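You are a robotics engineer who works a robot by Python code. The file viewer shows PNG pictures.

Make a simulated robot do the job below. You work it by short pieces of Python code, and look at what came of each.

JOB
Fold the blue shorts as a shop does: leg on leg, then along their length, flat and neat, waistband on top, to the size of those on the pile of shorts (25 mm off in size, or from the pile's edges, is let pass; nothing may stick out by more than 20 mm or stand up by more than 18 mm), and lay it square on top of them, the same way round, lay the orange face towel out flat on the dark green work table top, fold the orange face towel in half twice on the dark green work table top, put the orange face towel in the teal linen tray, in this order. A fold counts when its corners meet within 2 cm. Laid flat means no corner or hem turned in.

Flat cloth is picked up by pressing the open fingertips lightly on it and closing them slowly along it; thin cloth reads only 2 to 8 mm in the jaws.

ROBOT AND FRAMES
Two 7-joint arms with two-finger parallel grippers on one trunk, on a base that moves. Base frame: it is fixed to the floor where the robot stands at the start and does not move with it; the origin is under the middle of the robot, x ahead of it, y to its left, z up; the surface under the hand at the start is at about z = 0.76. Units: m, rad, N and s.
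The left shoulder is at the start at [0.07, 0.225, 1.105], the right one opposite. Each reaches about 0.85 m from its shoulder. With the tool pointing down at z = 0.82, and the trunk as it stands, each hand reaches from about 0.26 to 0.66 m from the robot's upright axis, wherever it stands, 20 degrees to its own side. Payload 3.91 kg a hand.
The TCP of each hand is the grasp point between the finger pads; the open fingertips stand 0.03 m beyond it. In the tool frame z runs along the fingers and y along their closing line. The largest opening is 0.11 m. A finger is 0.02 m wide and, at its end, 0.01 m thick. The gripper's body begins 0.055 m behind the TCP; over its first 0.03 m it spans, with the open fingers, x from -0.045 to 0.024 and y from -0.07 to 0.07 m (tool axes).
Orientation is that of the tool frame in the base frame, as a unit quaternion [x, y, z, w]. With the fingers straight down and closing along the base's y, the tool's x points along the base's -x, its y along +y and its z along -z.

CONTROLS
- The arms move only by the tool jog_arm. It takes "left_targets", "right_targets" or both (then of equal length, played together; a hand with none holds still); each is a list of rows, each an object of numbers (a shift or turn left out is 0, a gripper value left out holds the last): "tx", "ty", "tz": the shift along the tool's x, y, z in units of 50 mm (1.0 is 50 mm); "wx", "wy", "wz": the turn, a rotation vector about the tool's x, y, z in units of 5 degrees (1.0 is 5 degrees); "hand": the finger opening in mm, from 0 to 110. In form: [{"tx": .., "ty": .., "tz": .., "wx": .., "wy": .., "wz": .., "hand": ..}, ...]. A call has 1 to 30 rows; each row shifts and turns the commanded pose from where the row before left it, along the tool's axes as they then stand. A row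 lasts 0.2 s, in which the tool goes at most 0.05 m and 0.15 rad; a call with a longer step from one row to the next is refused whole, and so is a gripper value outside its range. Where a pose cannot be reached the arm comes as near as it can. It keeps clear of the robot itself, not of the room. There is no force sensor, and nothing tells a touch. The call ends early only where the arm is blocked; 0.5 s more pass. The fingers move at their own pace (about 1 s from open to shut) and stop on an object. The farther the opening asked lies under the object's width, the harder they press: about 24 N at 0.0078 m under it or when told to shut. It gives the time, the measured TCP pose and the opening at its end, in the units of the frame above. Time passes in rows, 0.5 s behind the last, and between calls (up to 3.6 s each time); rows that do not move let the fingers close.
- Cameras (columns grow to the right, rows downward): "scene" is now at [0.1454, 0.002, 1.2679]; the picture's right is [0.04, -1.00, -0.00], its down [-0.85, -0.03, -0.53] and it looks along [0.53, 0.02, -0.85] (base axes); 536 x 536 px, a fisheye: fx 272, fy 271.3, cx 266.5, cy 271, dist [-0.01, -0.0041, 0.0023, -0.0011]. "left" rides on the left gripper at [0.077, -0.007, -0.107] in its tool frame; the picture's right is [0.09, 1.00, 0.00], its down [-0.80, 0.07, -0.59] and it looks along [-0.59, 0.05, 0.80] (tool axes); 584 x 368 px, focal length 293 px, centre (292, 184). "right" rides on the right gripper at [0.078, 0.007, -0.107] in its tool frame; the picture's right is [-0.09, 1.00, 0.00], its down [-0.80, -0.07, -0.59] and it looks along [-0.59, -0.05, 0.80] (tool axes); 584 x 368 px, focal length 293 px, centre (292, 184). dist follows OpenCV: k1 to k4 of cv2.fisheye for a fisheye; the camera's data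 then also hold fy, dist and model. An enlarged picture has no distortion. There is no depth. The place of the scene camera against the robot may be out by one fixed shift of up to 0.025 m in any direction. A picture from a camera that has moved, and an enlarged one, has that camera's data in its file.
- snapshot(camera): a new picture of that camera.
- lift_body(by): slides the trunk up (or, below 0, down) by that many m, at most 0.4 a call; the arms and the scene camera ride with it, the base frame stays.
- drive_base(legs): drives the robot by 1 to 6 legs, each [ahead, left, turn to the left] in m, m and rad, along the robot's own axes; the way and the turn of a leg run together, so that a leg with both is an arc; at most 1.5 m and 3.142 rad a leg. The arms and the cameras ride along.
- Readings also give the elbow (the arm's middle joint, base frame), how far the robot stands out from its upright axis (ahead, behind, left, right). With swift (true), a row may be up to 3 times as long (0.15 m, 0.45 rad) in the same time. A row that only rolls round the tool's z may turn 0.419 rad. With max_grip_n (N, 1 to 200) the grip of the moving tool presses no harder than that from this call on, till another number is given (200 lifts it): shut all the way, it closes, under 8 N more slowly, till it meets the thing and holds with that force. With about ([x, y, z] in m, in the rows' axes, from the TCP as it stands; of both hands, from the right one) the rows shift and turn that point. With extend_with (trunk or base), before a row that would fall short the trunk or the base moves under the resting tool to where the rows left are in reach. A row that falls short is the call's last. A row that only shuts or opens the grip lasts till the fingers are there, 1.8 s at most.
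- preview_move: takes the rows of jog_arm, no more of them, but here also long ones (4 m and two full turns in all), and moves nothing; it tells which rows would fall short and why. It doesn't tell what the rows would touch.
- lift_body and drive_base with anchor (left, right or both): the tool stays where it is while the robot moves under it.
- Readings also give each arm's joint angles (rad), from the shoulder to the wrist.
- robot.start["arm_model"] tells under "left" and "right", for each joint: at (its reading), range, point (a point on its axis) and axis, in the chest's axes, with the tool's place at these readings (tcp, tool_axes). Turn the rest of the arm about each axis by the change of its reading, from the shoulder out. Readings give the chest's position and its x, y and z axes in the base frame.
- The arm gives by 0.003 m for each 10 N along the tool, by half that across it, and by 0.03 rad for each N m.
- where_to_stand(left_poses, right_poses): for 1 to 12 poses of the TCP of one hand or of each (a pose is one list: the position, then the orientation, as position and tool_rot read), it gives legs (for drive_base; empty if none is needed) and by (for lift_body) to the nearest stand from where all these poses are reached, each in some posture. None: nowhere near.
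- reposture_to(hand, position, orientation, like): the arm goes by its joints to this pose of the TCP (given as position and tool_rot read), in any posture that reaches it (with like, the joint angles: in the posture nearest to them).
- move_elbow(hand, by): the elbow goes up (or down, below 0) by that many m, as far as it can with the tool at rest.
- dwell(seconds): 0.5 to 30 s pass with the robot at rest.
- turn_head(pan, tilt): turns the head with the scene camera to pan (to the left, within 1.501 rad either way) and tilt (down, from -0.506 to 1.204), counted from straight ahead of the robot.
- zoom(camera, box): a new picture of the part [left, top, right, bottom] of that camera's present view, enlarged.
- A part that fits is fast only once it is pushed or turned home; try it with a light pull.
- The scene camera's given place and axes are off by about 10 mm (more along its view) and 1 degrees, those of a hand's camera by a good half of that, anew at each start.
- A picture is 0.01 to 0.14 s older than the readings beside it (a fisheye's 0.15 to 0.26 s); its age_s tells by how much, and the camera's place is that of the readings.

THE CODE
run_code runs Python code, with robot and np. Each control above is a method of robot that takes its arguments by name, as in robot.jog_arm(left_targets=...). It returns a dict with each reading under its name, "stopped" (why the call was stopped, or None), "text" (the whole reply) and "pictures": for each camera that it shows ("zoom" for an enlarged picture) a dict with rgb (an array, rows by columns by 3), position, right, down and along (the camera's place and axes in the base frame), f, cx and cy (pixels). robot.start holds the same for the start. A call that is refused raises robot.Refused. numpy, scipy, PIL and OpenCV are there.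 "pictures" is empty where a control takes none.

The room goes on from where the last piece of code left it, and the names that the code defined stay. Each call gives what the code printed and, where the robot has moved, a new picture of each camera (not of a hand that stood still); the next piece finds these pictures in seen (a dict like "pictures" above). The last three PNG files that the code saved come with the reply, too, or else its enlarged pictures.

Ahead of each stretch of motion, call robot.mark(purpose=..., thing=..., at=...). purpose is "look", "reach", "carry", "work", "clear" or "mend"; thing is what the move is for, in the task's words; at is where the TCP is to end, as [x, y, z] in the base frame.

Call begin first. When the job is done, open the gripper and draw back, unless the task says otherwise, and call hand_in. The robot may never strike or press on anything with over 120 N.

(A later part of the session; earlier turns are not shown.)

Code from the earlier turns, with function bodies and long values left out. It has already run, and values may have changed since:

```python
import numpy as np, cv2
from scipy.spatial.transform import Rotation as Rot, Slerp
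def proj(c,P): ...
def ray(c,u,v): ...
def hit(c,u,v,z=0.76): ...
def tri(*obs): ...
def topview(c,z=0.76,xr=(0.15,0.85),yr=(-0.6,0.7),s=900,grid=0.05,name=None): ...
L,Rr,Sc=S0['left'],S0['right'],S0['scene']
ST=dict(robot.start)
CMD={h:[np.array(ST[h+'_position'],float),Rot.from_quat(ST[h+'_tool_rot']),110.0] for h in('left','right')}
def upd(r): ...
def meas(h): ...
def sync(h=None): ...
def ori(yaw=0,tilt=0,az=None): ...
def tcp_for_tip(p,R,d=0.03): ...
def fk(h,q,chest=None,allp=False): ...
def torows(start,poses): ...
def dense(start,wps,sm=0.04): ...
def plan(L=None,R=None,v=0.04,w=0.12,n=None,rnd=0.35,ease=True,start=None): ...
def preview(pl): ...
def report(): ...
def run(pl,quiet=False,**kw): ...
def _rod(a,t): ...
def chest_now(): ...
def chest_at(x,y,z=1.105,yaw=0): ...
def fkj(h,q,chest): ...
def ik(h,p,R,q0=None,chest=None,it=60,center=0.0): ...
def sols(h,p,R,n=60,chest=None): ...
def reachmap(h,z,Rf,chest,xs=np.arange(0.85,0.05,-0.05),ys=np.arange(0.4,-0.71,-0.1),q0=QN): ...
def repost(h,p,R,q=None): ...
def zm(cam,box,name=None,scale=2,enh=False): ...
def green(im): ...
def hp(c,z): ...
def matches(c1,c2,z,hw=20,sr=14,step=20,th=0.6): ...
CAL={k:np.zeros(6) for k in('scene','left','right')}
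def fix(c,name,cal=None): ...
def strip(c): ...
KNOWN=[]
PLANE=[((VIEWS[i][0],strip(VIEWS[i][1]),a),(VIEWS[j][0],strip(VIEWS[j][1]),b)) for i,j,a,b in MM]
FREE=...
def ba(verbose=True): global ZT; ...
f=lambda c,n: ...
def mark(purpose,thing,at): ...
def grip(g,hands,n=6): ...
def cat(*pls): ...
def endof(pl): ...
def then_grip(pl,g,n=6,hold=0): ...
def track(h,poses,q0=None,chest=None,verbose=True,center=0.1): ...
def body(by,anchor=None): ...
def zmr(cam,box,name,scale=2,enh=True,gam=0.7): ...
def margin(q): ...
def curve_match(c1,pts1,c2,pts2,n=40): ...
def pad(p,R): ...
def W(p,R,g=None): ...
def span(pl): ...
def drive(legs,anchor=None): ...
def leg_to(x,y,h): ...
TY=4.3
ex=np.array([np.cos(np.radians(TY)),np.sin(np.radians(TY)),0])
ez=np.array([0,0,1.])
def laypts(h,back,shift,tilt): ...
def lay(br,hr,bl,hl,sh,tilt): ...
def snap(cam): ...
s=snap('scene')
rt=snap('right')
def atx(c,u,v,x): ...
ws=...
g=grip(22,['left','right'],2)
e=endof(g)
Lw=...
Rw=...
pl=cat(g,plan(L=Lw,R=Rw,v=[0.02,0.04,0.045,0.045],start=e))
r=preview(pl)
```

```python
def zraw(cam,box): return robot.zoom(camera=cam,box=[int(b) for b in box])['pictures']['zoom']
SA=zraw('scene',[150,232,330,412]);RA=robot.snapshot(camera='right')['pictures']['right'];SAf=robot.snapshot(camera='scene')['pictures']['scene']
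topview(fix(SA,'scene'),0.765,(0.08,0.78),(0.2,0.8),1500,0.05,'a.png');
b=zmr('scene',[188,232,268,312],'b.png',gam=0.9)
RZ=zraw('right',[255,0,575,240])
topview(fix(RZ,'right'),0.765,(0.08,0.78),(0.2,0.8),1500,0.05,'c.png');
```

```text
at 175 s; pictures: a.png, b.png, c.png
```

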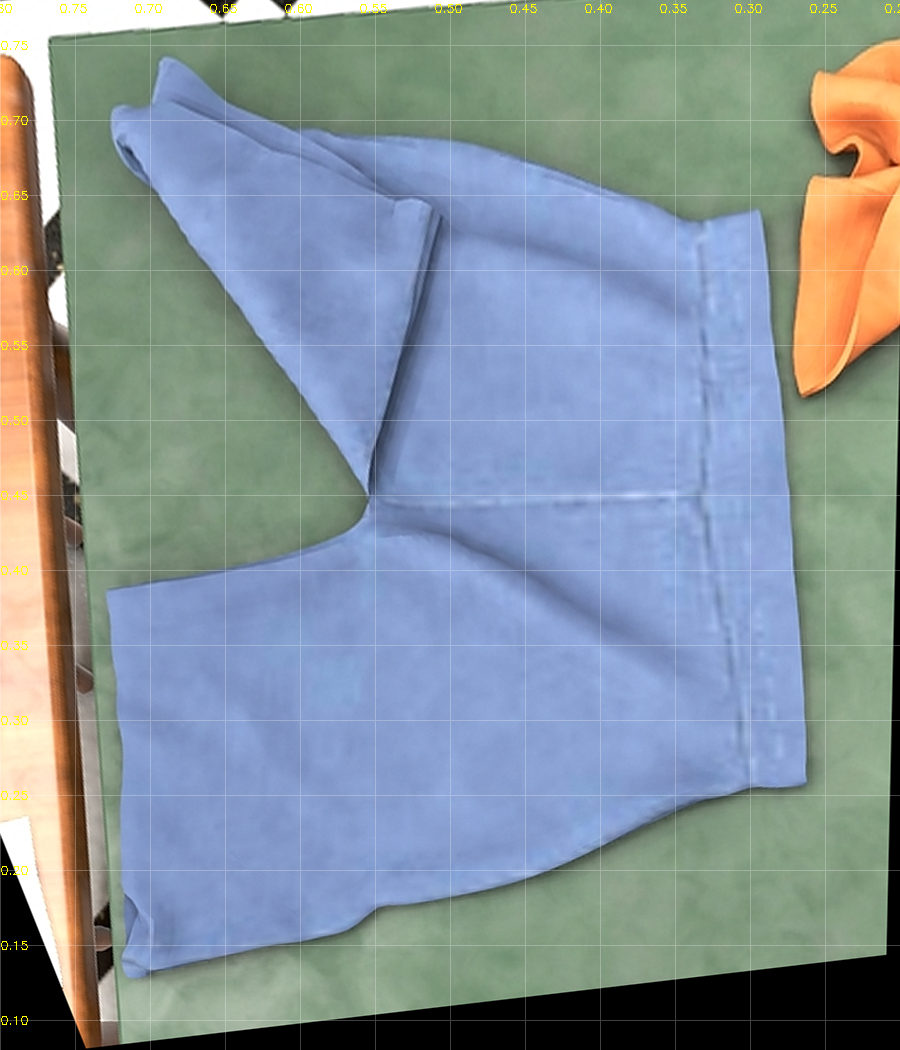

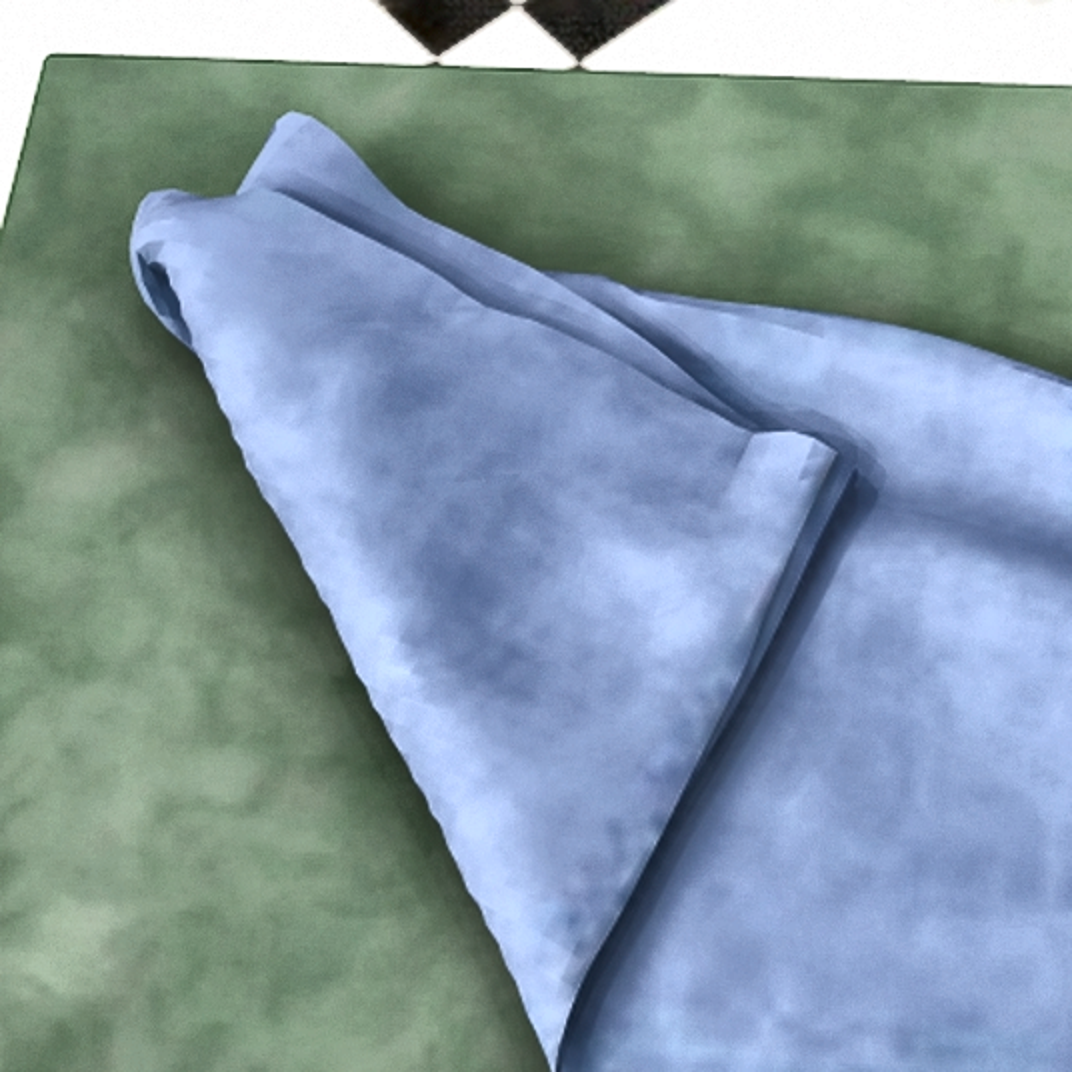

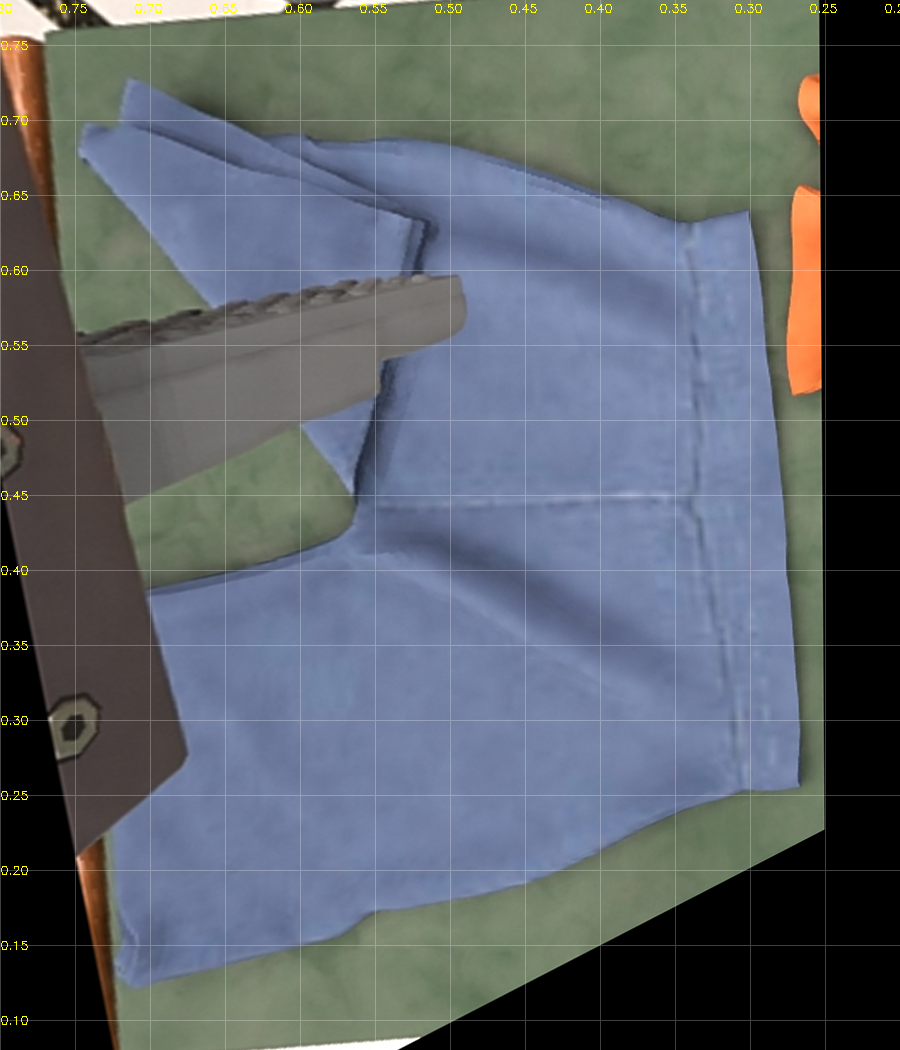

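```python
sa,rz=fix(SA,'scene'),fix(RZ,'right')
def tv2px(c,x,y,z=0.765): return tuple(proj(c,np.array([x,y,z])))
def tvpt(u,v): return (0.78-v/1500,0.8-u/1500)
for n,(p1,p2) in dict(waistB=((759,210),(749,211)),waistA=((806,784),(800,786)),T=((706,494),(695,505)),crotch=((369,497),(355,497)),flap=((441,216),(428,222)),tip1=((165,57),(128,78)),tip2=((118,106),(85,123)),hemA=((138,978),(135,987))).items():
    o=[('scene',SA,tv2px(sa,*tvpt(*p1))),('right',RZ,tv2px(rz,*tvpt(*p2)))];print(n,tri((sa,*o[0][2]),(rz,*o[1][2])))
    if n in('waistB','waistA','crotch'): FREE.append(o)
sync();R=ori(-10,18,0)
pl=plan(L=[([0.585,0.53,1.185],R,50)],v=0.04);r=preview(pl)
if 'every row' in r['text']:
    mark('reach','blue shorts',[0.585,0.53,0.895]);run(pl,quiet=True);body(-0.29);report()
```

```text
waistB (array([0.6366, 0.2971, 0.773 ]), array([0.0026, 0.0026]))
waistA (array([0.2573, 0.2648, 0.7688]), array([0.0016, 0.0016]))
T (array([0.4454, 0.3318, 0.78  ]), array([0.0015, 0.0015]))
crotch (array([0.4482, 0.5554, 0.7723]), array([0.0035, 0.0035]))
flap (array([0.6287, 0.5054, 0.779 ]), array([0.0018, 0.0018]))
tip1 (array([0.7136, 0.6769, 0.8049]), array([0.0019, 0.0019]))
tip2 (array([0.6874, 0.7095, 0.7983]), array([0.0021, 0.0021]))
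hemA (array([0.1275, 0.7046, 0.7721]), array([0.0008, 0.0008]))
8 rows: every row is in reach
left [0.5814 0.5321 0.8978] err [-1.8  1.9  2.5] rot err 0.3 open 0.0496 q [ 1.61  0.42 -1.53  1.27 -1.4  -0.21  2.15]
right [0.5748 0.2876 0.9297] err [ 0.7 -2.   1.3] rot err 0.2 open 0.0444 q [ 1.96  0.4  -1.98  1.38 -1.26  0.22  0.97]
t 182.2 base [-0.0364, 0.3757, 0.074] chest [-0.0333, 0.3763, 1.1268]
at 182 s; pictures: scene, right, left
```

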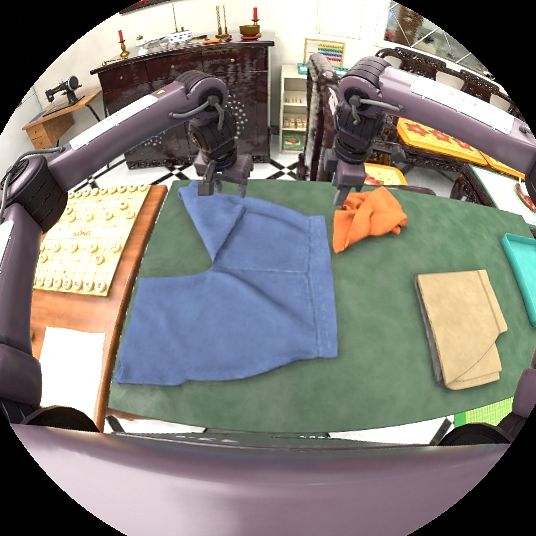

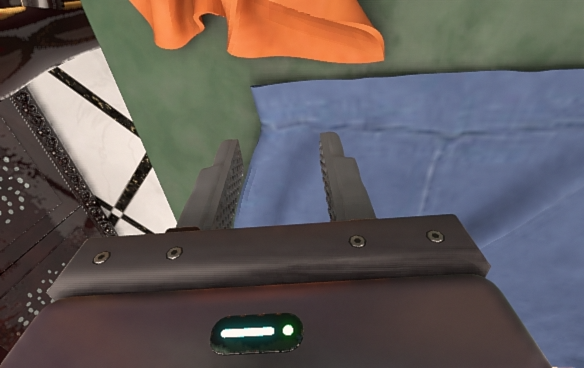

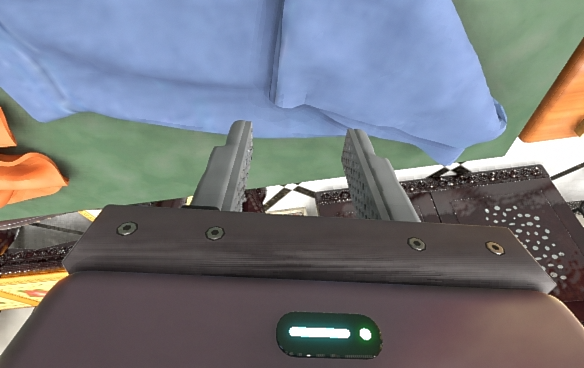

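```python
a=zmr('left',[200,30,380,145],'a.png',gam=1.1)
b=zmr('scene',[200,180,270,250],'b.png',gam=1)
c=zmr('right',[200,55,340,150],'c.png',gam=1)
```

```text
at 182 s; pictures: a.png, b.png, c.png
```

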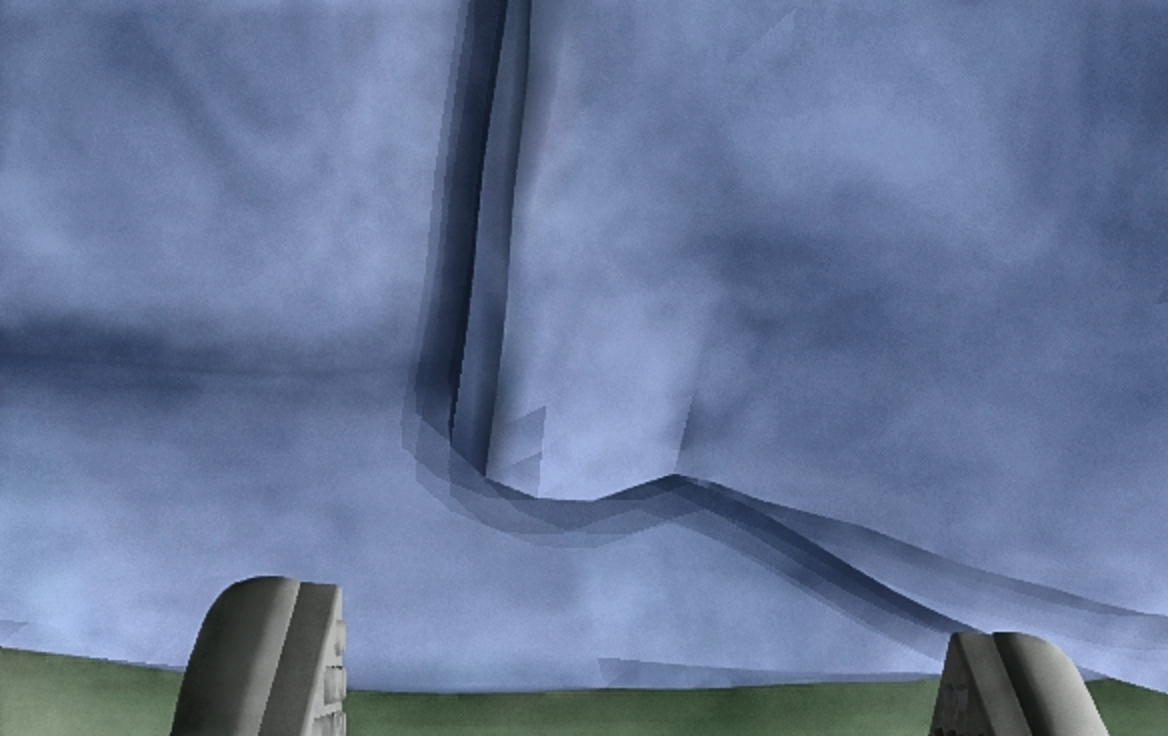

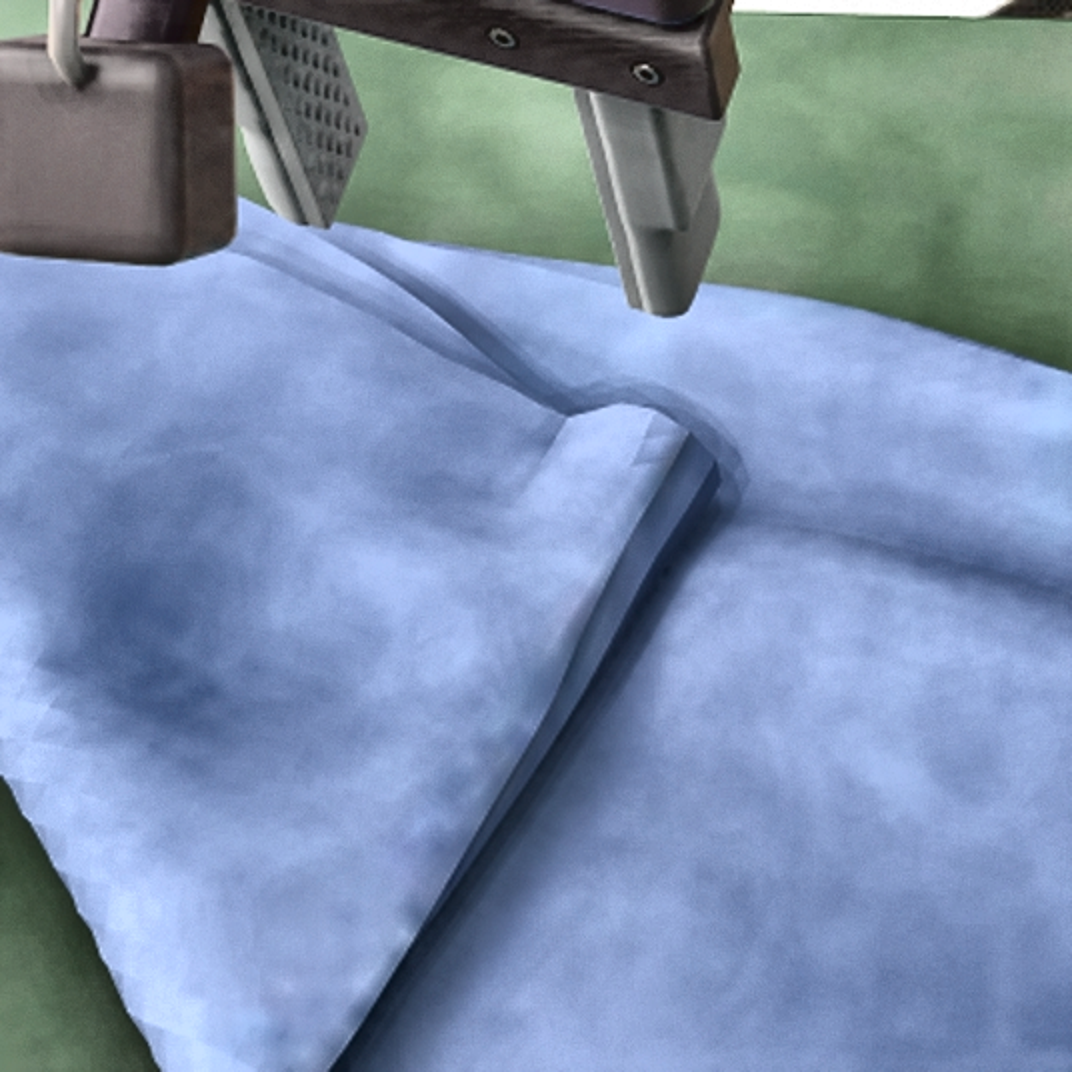

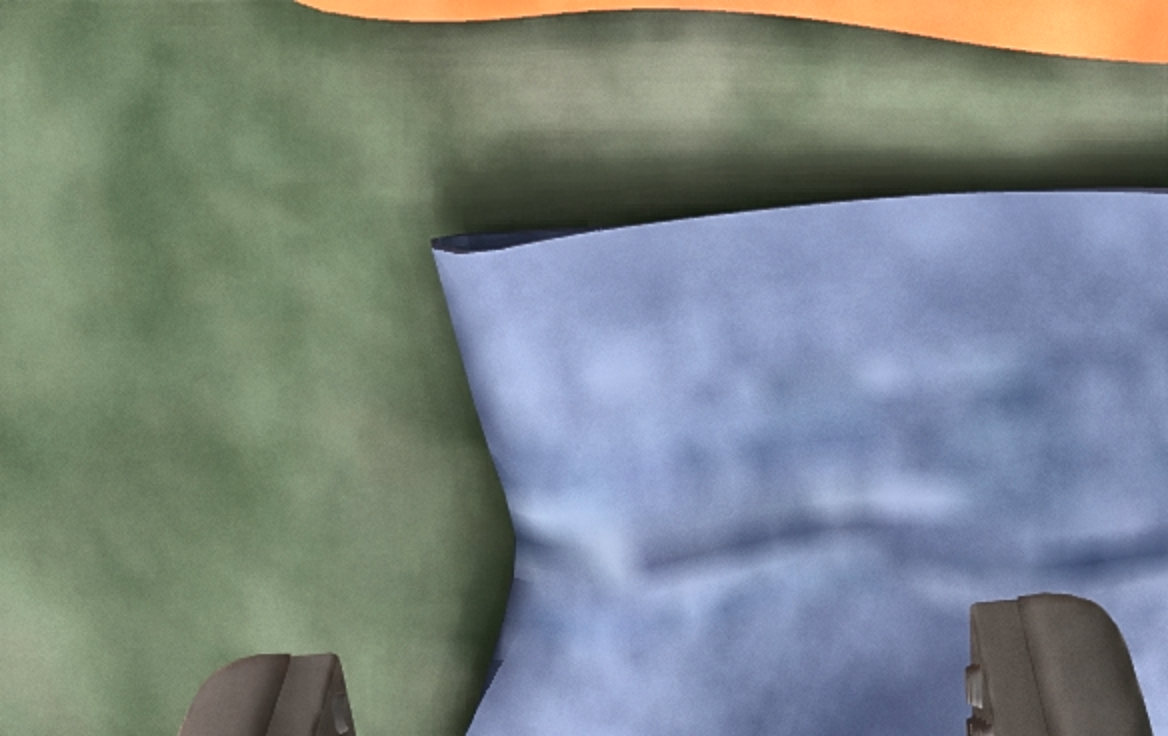

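```python
def unfix(c,name):
    e=CAL[name];M2=np.stack([c['right'],c['down'],c['along']],1);M=M2@Rot.from_rotvec(e[3:]).as_matrix().T
    d=strip(c);d.update(position=c['position']-M@e[:3],right=M[:,0],down=M[:,1],along=M[:,2]);return d
ra,rb,rc=unfix(a,'left'),unfix(b,'scene'),unfix(c,'right')
pL,RL=meas('left');g=ST['left_opening']/2
for uv,t in(((330,226),(.01,g)),((367,128),(-.01,g)),((632,312),(.01,-g))):
    P=pL+RL.apply([*t,0.03]);print(uv,proj(b,P).round(0));KNOWN.append(('scene',rb,np.array(uv,float),P))
FREE+=[[('left',ra,(487,476)),('scene',rb,(689,434))],[('left',ra,(675,474)),('scene',rb,(568,416))]]
SB=robot.snapshot(camera='scene')['pictures']['scene'];RB=robot.snapshot(camera='right')['pictures']['right'];LB=robot.snapshot(camera='left')['pictures']['left']
for (n1,c1),(n2,c2) in((('scene',SB),('scene',SAf)),(('scene',SB),('scene',Sc)),(('scene',SAf),('scene',Sc)),(('scene',SAf),('right',RA))):
    m=matches(fix(c1,n1),fix(c2,n2),0.76,step=30,th=0.7);print(len(m),np.round(np.median([(x[4]-x[3])[:2]*1000 for x in m],0),1) if m else '')
    s1,s2=strip(c1),strip(c2);PLANE+=[((n1,s1,x[0]),(n2,s2,x[1])) for x in m[::max(1,len(m)//15)]]
ba()
a2,b2,c2=fix(ra,'left'),fix(rb,'scene'),fix(rc,'right')
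for pa,pb in(((487,476),(689,434)),((675,474),(568,416)),((450,445),(718,470)),((540,497),(652,410)),((402,440),(750,490)),((600,660),(420,243))): print(tri((a2,*pa),(b2,*pb)))
print('waistB',tri((c2,431,241),(fix(SA,'scene'),*tv2px(sa,*tvpt(759,210)))))
```

```text
(330, 226) [315. 220.]
(367, 128) [355. 113.]
(632, 312) [608. 294.]
58 [-1.3 -1.4]
17 [0.8 1.6]
41 [3.5 2.5]
2 [-0.6  3.3]
scene [ 0.9 -7.4 -0.3] [ 0.1  -0.35 -0.42]
left [-4.2  4.  -5.1] [0.07 0.48 0.58]
right [ 3.9  3.  -9.9] [0.8  1.08 0.12]
ZT 0.758853657051348 +- 0.001177909375633359 rms 0.5546602475886232
(array([0.6349, 0.5135, 0.78  ]), array([0.0007, 0.0007]))
(array([0.6425, 0.5385, 0.7742]), array([0.0005, 0.0005]))
(array([0.6359, 0.5086, 0.7709]), array([0.0011, 0.0011]))
(array([0.6356, 0.5204, 0.7844]), array([0.0006, 0.0006]))
(array([0.6357, 0.5022, 0.7678]), array([0.002, 0.002]))
(array([0.5475, 0.5303, 0.902 ]), array([0.002, 0.002]))
waistB (array([0.6381, 0.2982, 0.7714]), array([0.0008, 0.0008]))
at 182 s; pictures: none, as the robot has not moved
```

```python
sync();R=ori(-8,6,-8);tipc=np.array([0.619,0.529,0.7705]);p=tcp_for_tip(tipc,R)
pl=plan(L=[(p+ez*0.035,R,50),(p,R,50)],v=[0.03,0.012])
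pl=then_grip(pl,0,6,1)
e=endof(pl)
flip=plan(L=[W([0.585,0.60,0.87],ori(15,8,0),0),W([0.545,0.66,0.87],ori(35,8,0),0),W([0.508,0.714,0.79],ori(52,6,0),0)],start=e,v=0.03)
r=preview(cat(pl,flip))
mark('reach','blue shorts',p);run(pl)
sync();mark('work','blue shorts',p+[-0.01,0.02,0.04]);run(plan(L=[(CMD['left'][0]+[-0.012,0.025,0.04],ori(-2,6,0),0)],v=0.02))
```

```text
26 rows: every row is in reach
left [0.6158 0.5292 0.8007] err [-0.1 -0.2  0.4] rot err 0.3 open 0.0082 q [ 1.57  0.05 -1.92  0.61 -1.26  0.24  1.97]
right [0.575  0.2875 0.9279] err [ 0.2 -0.1 -1.8] rot err 0.0 open 0.0444 q [ 1.96  0.4  -1.98  1.37 -1.27  0.22  0.97]
t 188.7 base [-0.0364, 0.3757, 0.074] chest [-0.033, 0.3751, 1.124]
left [0.6039 0.556  0.8415] err [0.1 1.8 0.8] rot err 0.4 open 0.0082 q [ 1.65  0.19 -1.88  0.81 -1.32  0.2   2.11]
right [0.5749 0.2878 0.9279] err [-0.1  0.3  0. ] rot err 0.0 open 0.0444 q [ 1.96  0.4  -1.98  1.37 -1.26  0.22  0.97]
t 190.4 base [-0.0364, 0.3757, 0.074] chest [-0.0327, 0.3756, 1.1248]
at 190 s; pictures: scene, left
```

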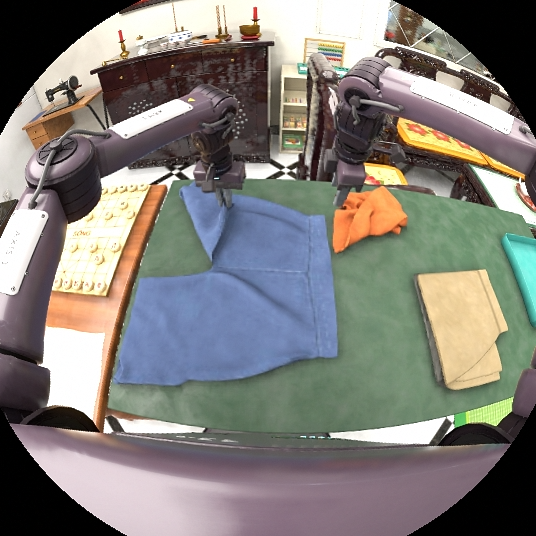

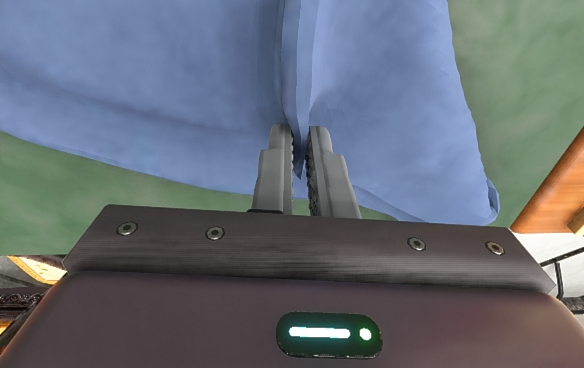

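```python
sync()
flip=plan(L=[W([0.575,0.615,0.875],ori(18,8,0),0),W([0.54,0.67,0.865],ori(36,8,0),0),W([0.508,0.714,0.792],ori(54,6,0),0)],v=0.028);r=preview(flip)
if 'every row' in r['text']:
    mark('work','blue shorts',flip['left'][-1][0]);run(flip)
    topview(fix(zraw('scene',[110,175,350,400]),'scene'),0.765,(0.08,0.78),(0.2,0.8),1500,0.05,'a.png');
```

```text
10 rows: every row is in reach
left [0.5064 0.7109 0.8067] err [-0.  -3.1 -0.2] rot err 0.3 open 0.0084 q [ 1.61  0.82 -1.8   1.4  -1.28  0.    3.03]
right [0.5752 0.289  0.9272] err [ 0.3  1.2 -0.7] rot err 0.2 open 0.0444 q [ 1.96  0.4  -1.98  1.37 -1.27  0.23  0.97]
t 193.5 base [-0.0364, 0.3757, 0.074] chest [-0.0321, 0.3763, 1.1229]
at 194 s; pictures: scene, left, a.png
```

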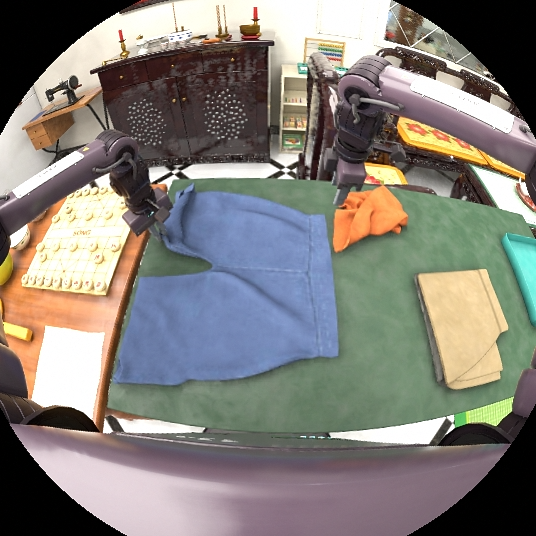

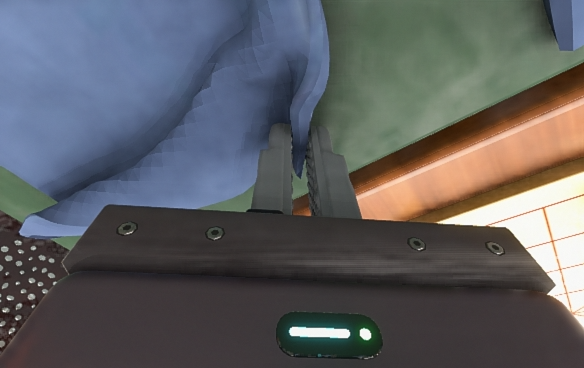

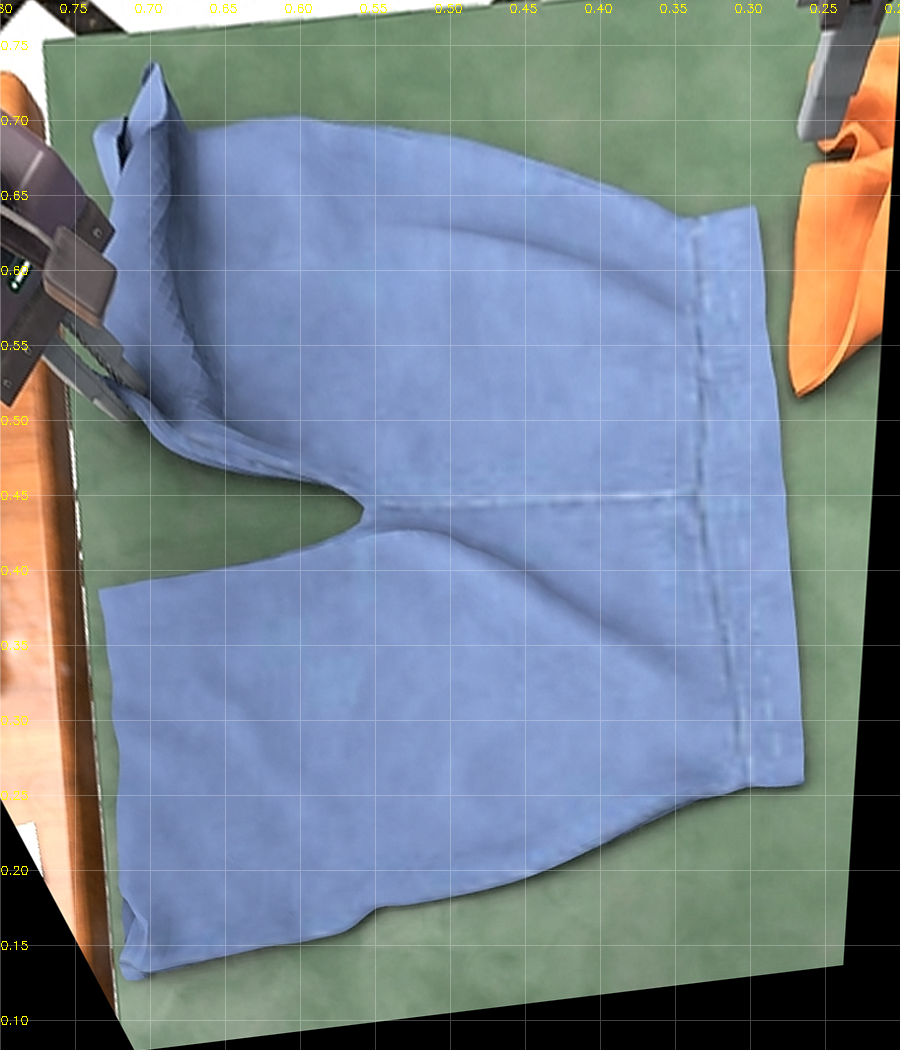

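```python
b=zmr('scene',[140,172,230,262],'b.png',gam=0.9)
a=zmr('left',[0,100,240,260],'a.png',gam=0.9)
c=zmr('right',[150,150,330,260],'c.png',gam=0.9)
```

```text
at 194 s; pictures: b.png, a.png, c.png
```

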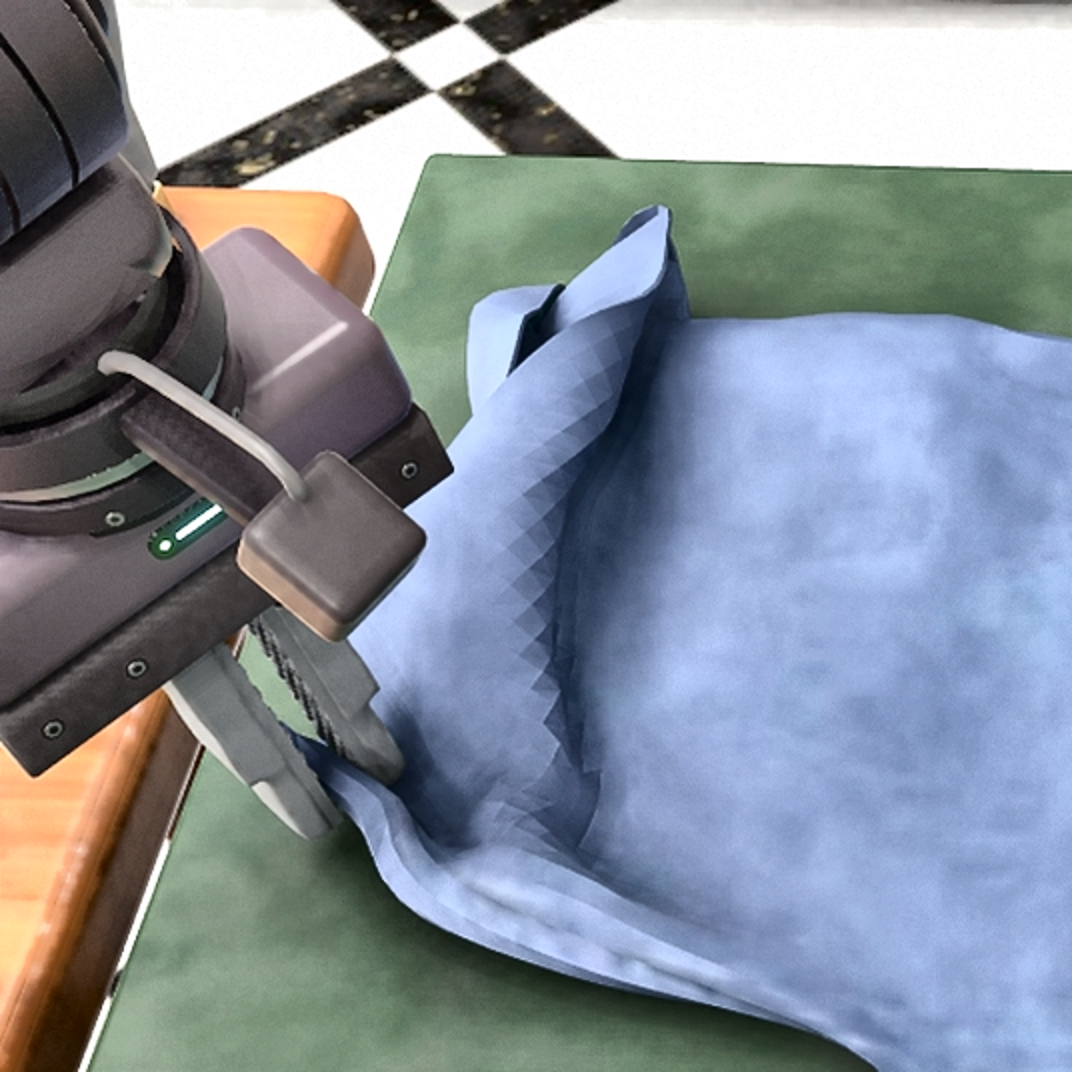

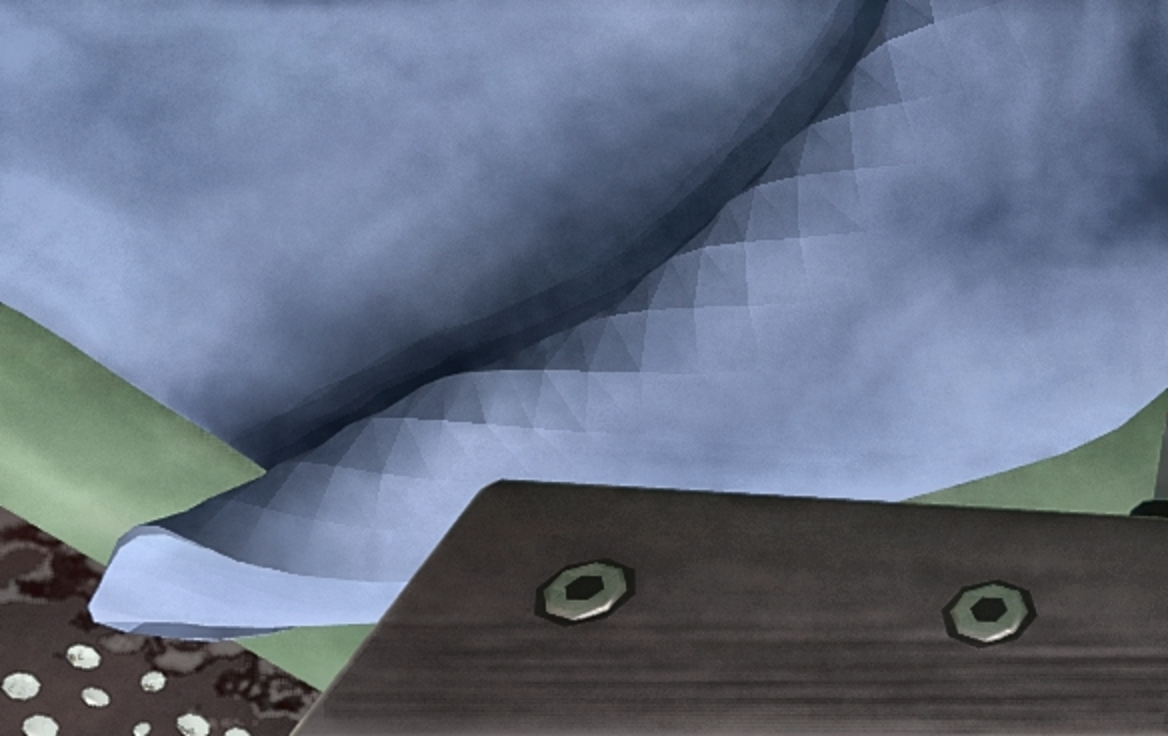

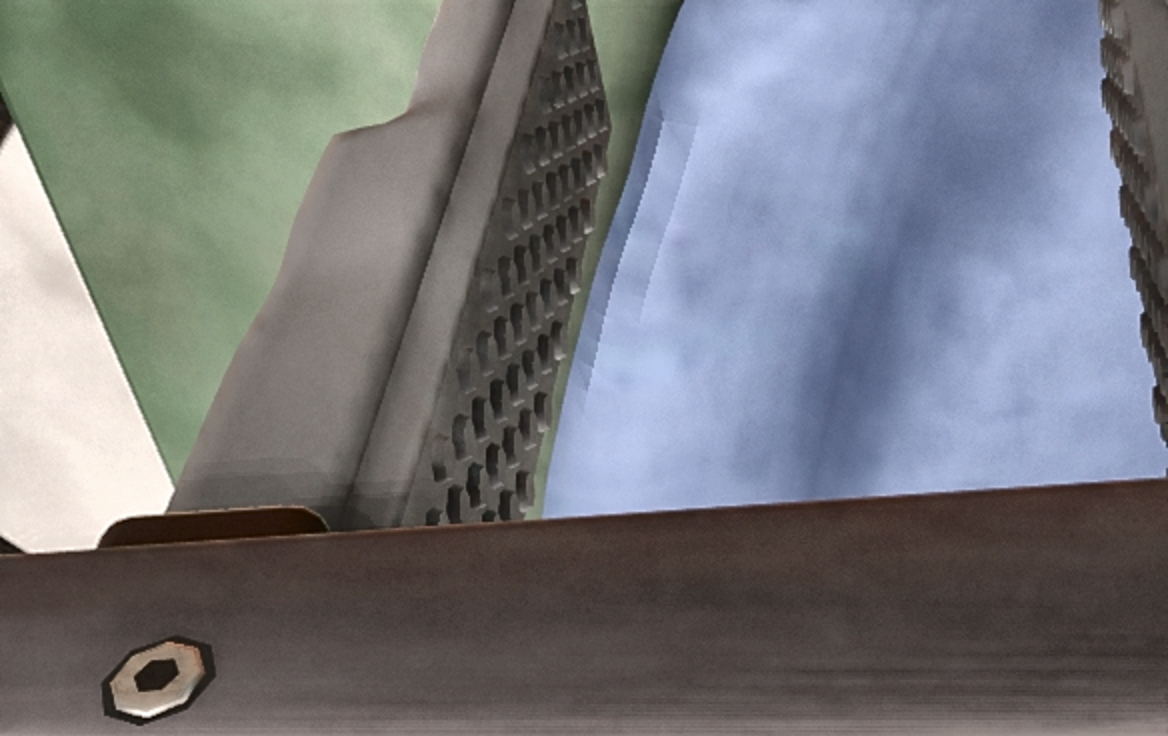

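```python
sync();p,R=CMD['left'][:2]
pl=plan(L=[(p+[-0.008,0.016,-0.001],R,0)],v=0.012,ease=False)
pl=then_grip(pl,36,3,2)
mark('work','blue shorts',pl['left'][-1][0]);run(pl,quiet=True)
pl=plan(L=[(CMD['left'][0]+[0,0.005,0.06],ori(45,8,0),40),([0.60,0.76,0.90],ori(-20,18,-10),55),([0.655,0.755,0.885],ori(-65,28,-25),55)],v=0.03);r=preview(pl)
if 'every row' in r['text']:
    mark('reach','blue shorts',pl['left'][-1][0]);run(pl)
```

```text
20 rows: every row is in reach
left [0.6559 0.7573 0.884 ] err [ 0.9  2.3 -1. ] rot err 0.3 open 0.0546 q [ 1.8   0.65 -2.14  0.93 -0.79  0.46  0.87]
right [0.5751 0.2891 0.9273] err [-0.1  0.1  0.1] rot err 0.0 open 0.0444 q [ 1.96  0.4  -1.98  1.37 -1.27  0.22  0.97]
t 200.0 base [-0.0364, 0.3757, 0.074] chest [-0.0336, 0.3752, 1.1237]
at 200 s; pictures: scene, left
```

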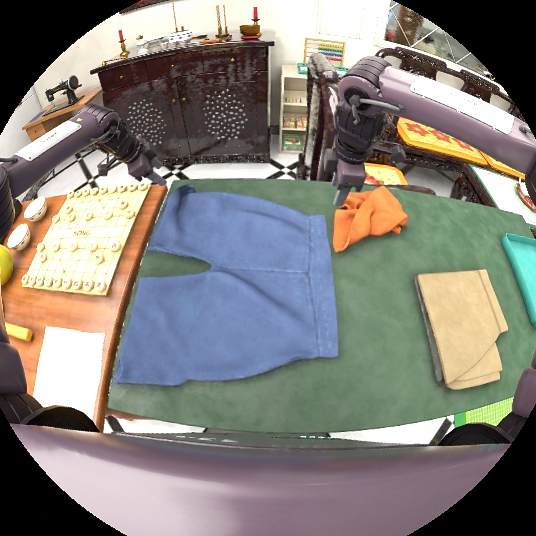

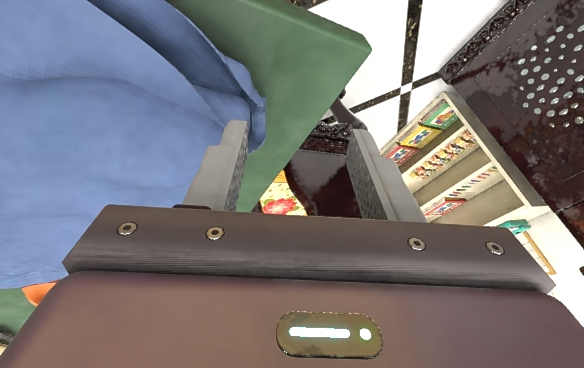

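```python
a=zmr('left',[110,0,330,160],'a.png',gam=0.8)
b=zmr('scene',[155,175,205,225],'b.png',gam=0.8)
topview(fix(zraw('scene',[110,175,350,400]),'scene'),0.765,(0.08,0.78),(0.2,0.8),1500,0.05,'c.png');
```

```text
at 200 s; pictures: a.png, b.png, c.png
```

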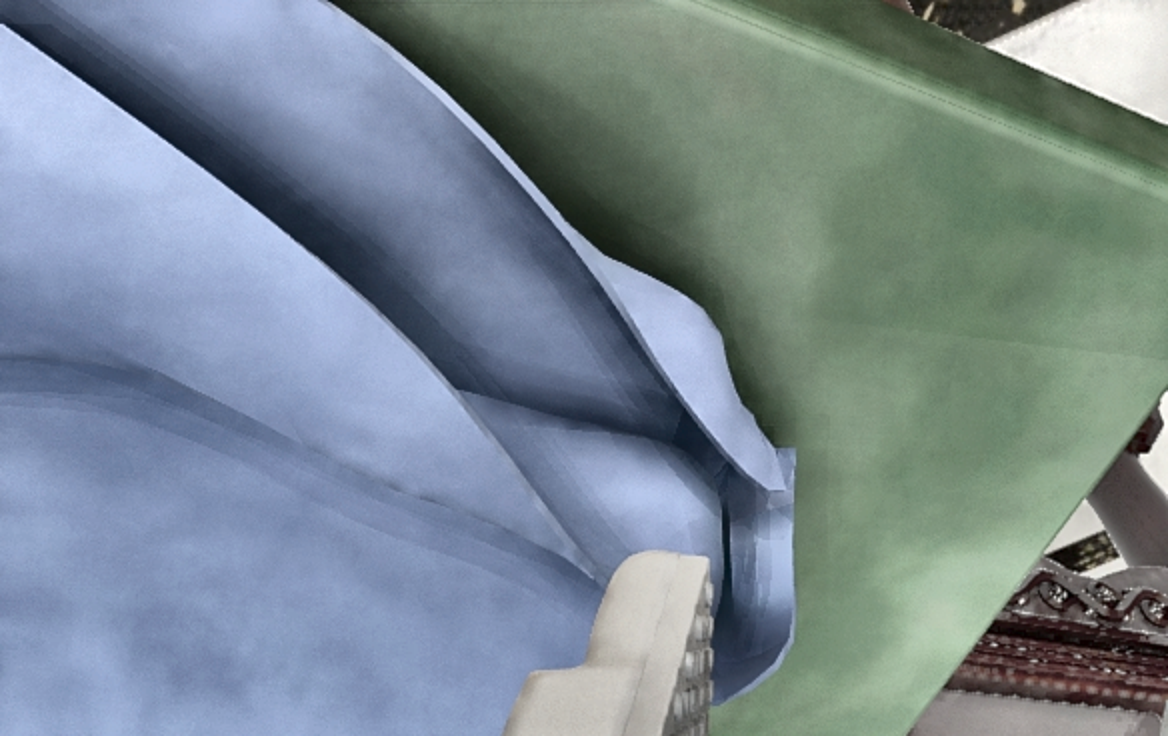

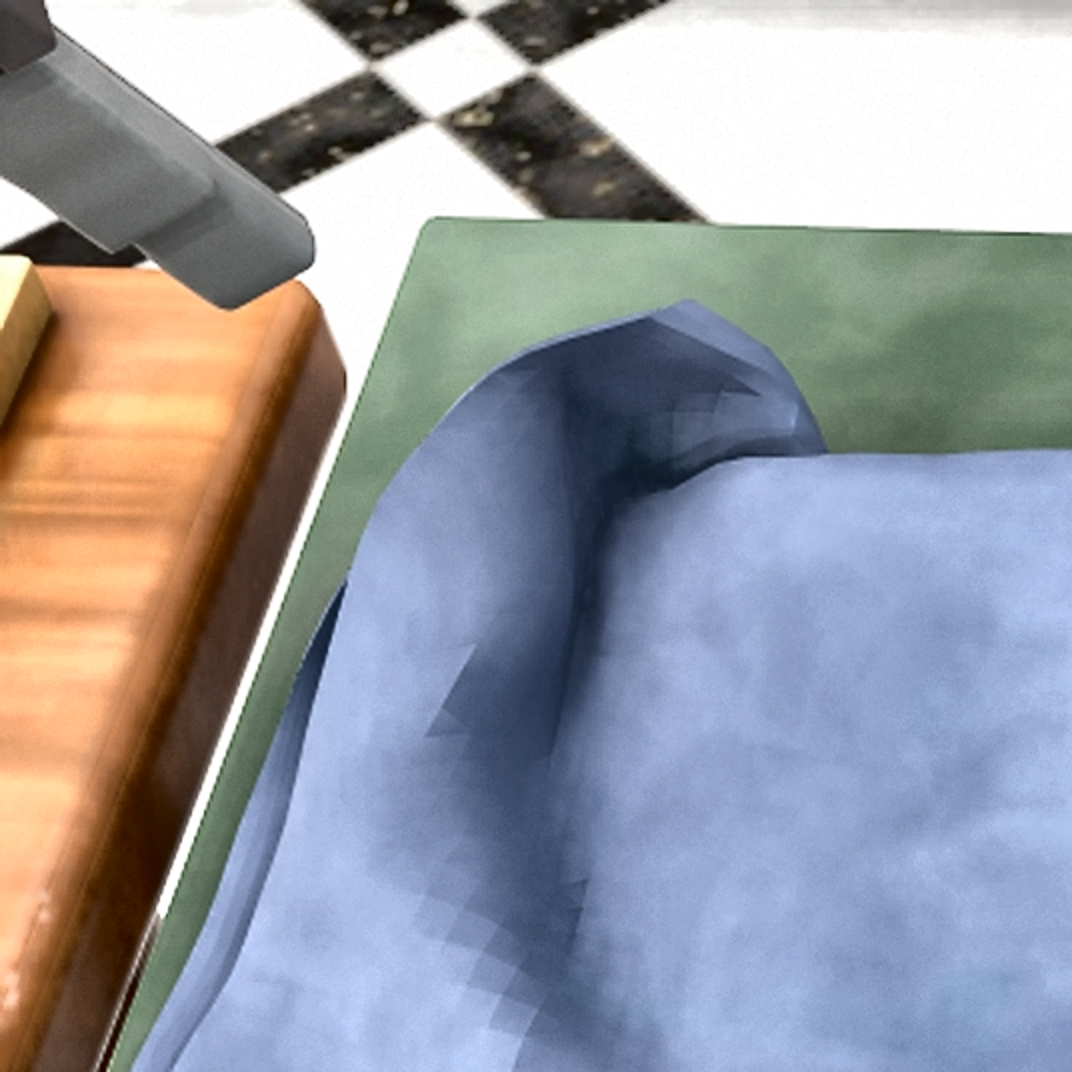

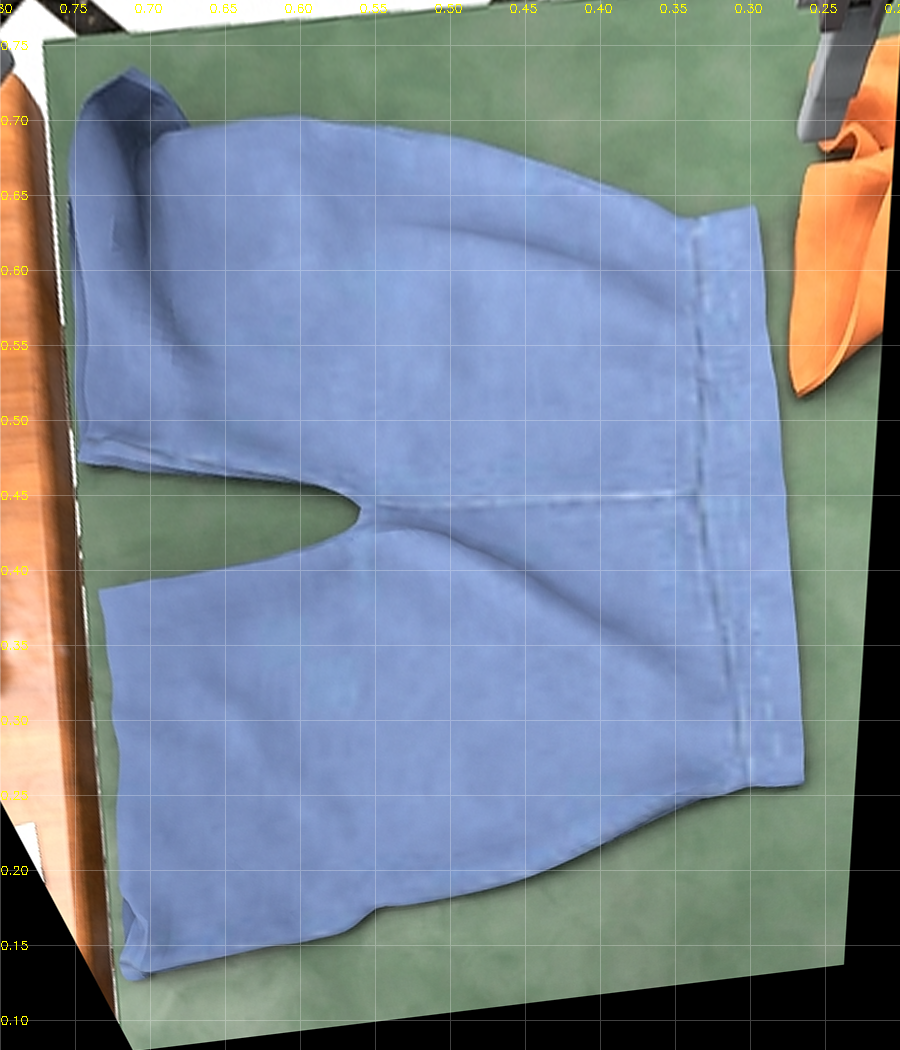

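```python
rimb=[(135,1072),(230,950),(300,740),(348,585),(380,495),(450,410),(520,352),(650,315),(690,300),(765,348),(800,395),(827,452)]
print('near edge');curve_match(a,[(0,25),(170,145),(330,265),(455,388),(590,572)],b,rimb,15)
print('far edge');curve_match(a,[(330,0),(450,100),(570,225),(680,400),(770,490),(793,450),(795,560),(790,650),(720,705),(720,340)],b,rimb,15)
topview(a,0.785,(0.6,0.78),(0.62,0.8),5000,0.02,'a.png');topview(b,0.785,(0.6,0.78),(0.62,0.8),5000,0.02,'b.png');
print(a['position'],b['position'])
```

```text
near edge
(0, 25) [([0.573, 0.738, 0.775], 0.0, [265.0, 845.0])]
(170, 145) [([0.591, 0.736, 0.783], 0.0005, [300.0, 740.0])]
(330, 265) [([0.608, 0.733, 0.791], 0.0003, [331.0, 640.0])]
(455, 388) [([0.62, 0.729, 0.799], 0.005, [348.0, 585.0]), ([0.624, 0.728, 0.802], 0.0002, [366.0, 534.0])]
(590, 572) [([0.644, 0.715, 0.815], 0.0016, [450.0, 410.0]), ([0.646, 0.713, 0.815], 0.0002, [465.0, 398.0])]
far edge
(330, 0) [([0.607, 0.75, 0.762], 0.0005, [295.0, 755.0])]
(450, 100) [([0.621, 0.747, 0.769], 0.0, [321.0, 674.0])]
(570, 225) [([0.637, 0.743, 0.779], 0.0017, [348.0, 585.0]), ([0.638, 0.742, 0.78], 0.0002, [355.0, 566.0])]
(680, 400) [([0.657, 0.731, 0.794], 0.0, [425.0, 440.0])]
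(770, 490) [([0.668, 0.727, 0.799], 0.0056, [450.0, 410.0]), ([0.676, 0.721, 0.796], 0.0001, [505.0, 364.0]), ([0.712, 0.682, 0.747], 0.002, [827.0, 452.0])]
(793, 450) [([0.673, 0.73, 0.793], 0.0045, [450.0, 410.0]), ([0.68, 0.726, 0.791], 0.0, [495.0, 373.0]), ([0.718, 0.686, 0.739], 0.0036, [827.0, 452.0])]
(795, 560) [([0.679, 0.716, 0.802], 0.004, [520.0, 352.0]), ([0.69, 0.707, 0.795], 0.0002, [604.0, 328.0]), ([0.708, 0.687, 0.774], 0.0028, [765.0, 348.0]), ([0.71, 0.683, 0.766], 0.0001, [795.0, 388.0])]
(790, 650) [([0.69, 0.696, 0.802], 0.0029, [650.0, 315.0]), ([0.696, 0.691, 0.799], 0.0007, [690.0, 300.0])]
(720, 705) [([0.678, 0.689, 0.812], 0.0024, [650.0, 315.0]), ([0.682, 0.684, 0.81], 0.0002, [690.0, 300.0])]
(720, 340) [([0.657, 0.74, 0.786], 0.0048, [380.0, 495.0]), ([0.662, 0.737, 0.786], 0.0001, [415.0, 452.0])]
[0.57248299 0.83960366 0.95185916] [0.11373154 0.390401   1.29118187]
at 200 s; pictures: a.png, b.png
```

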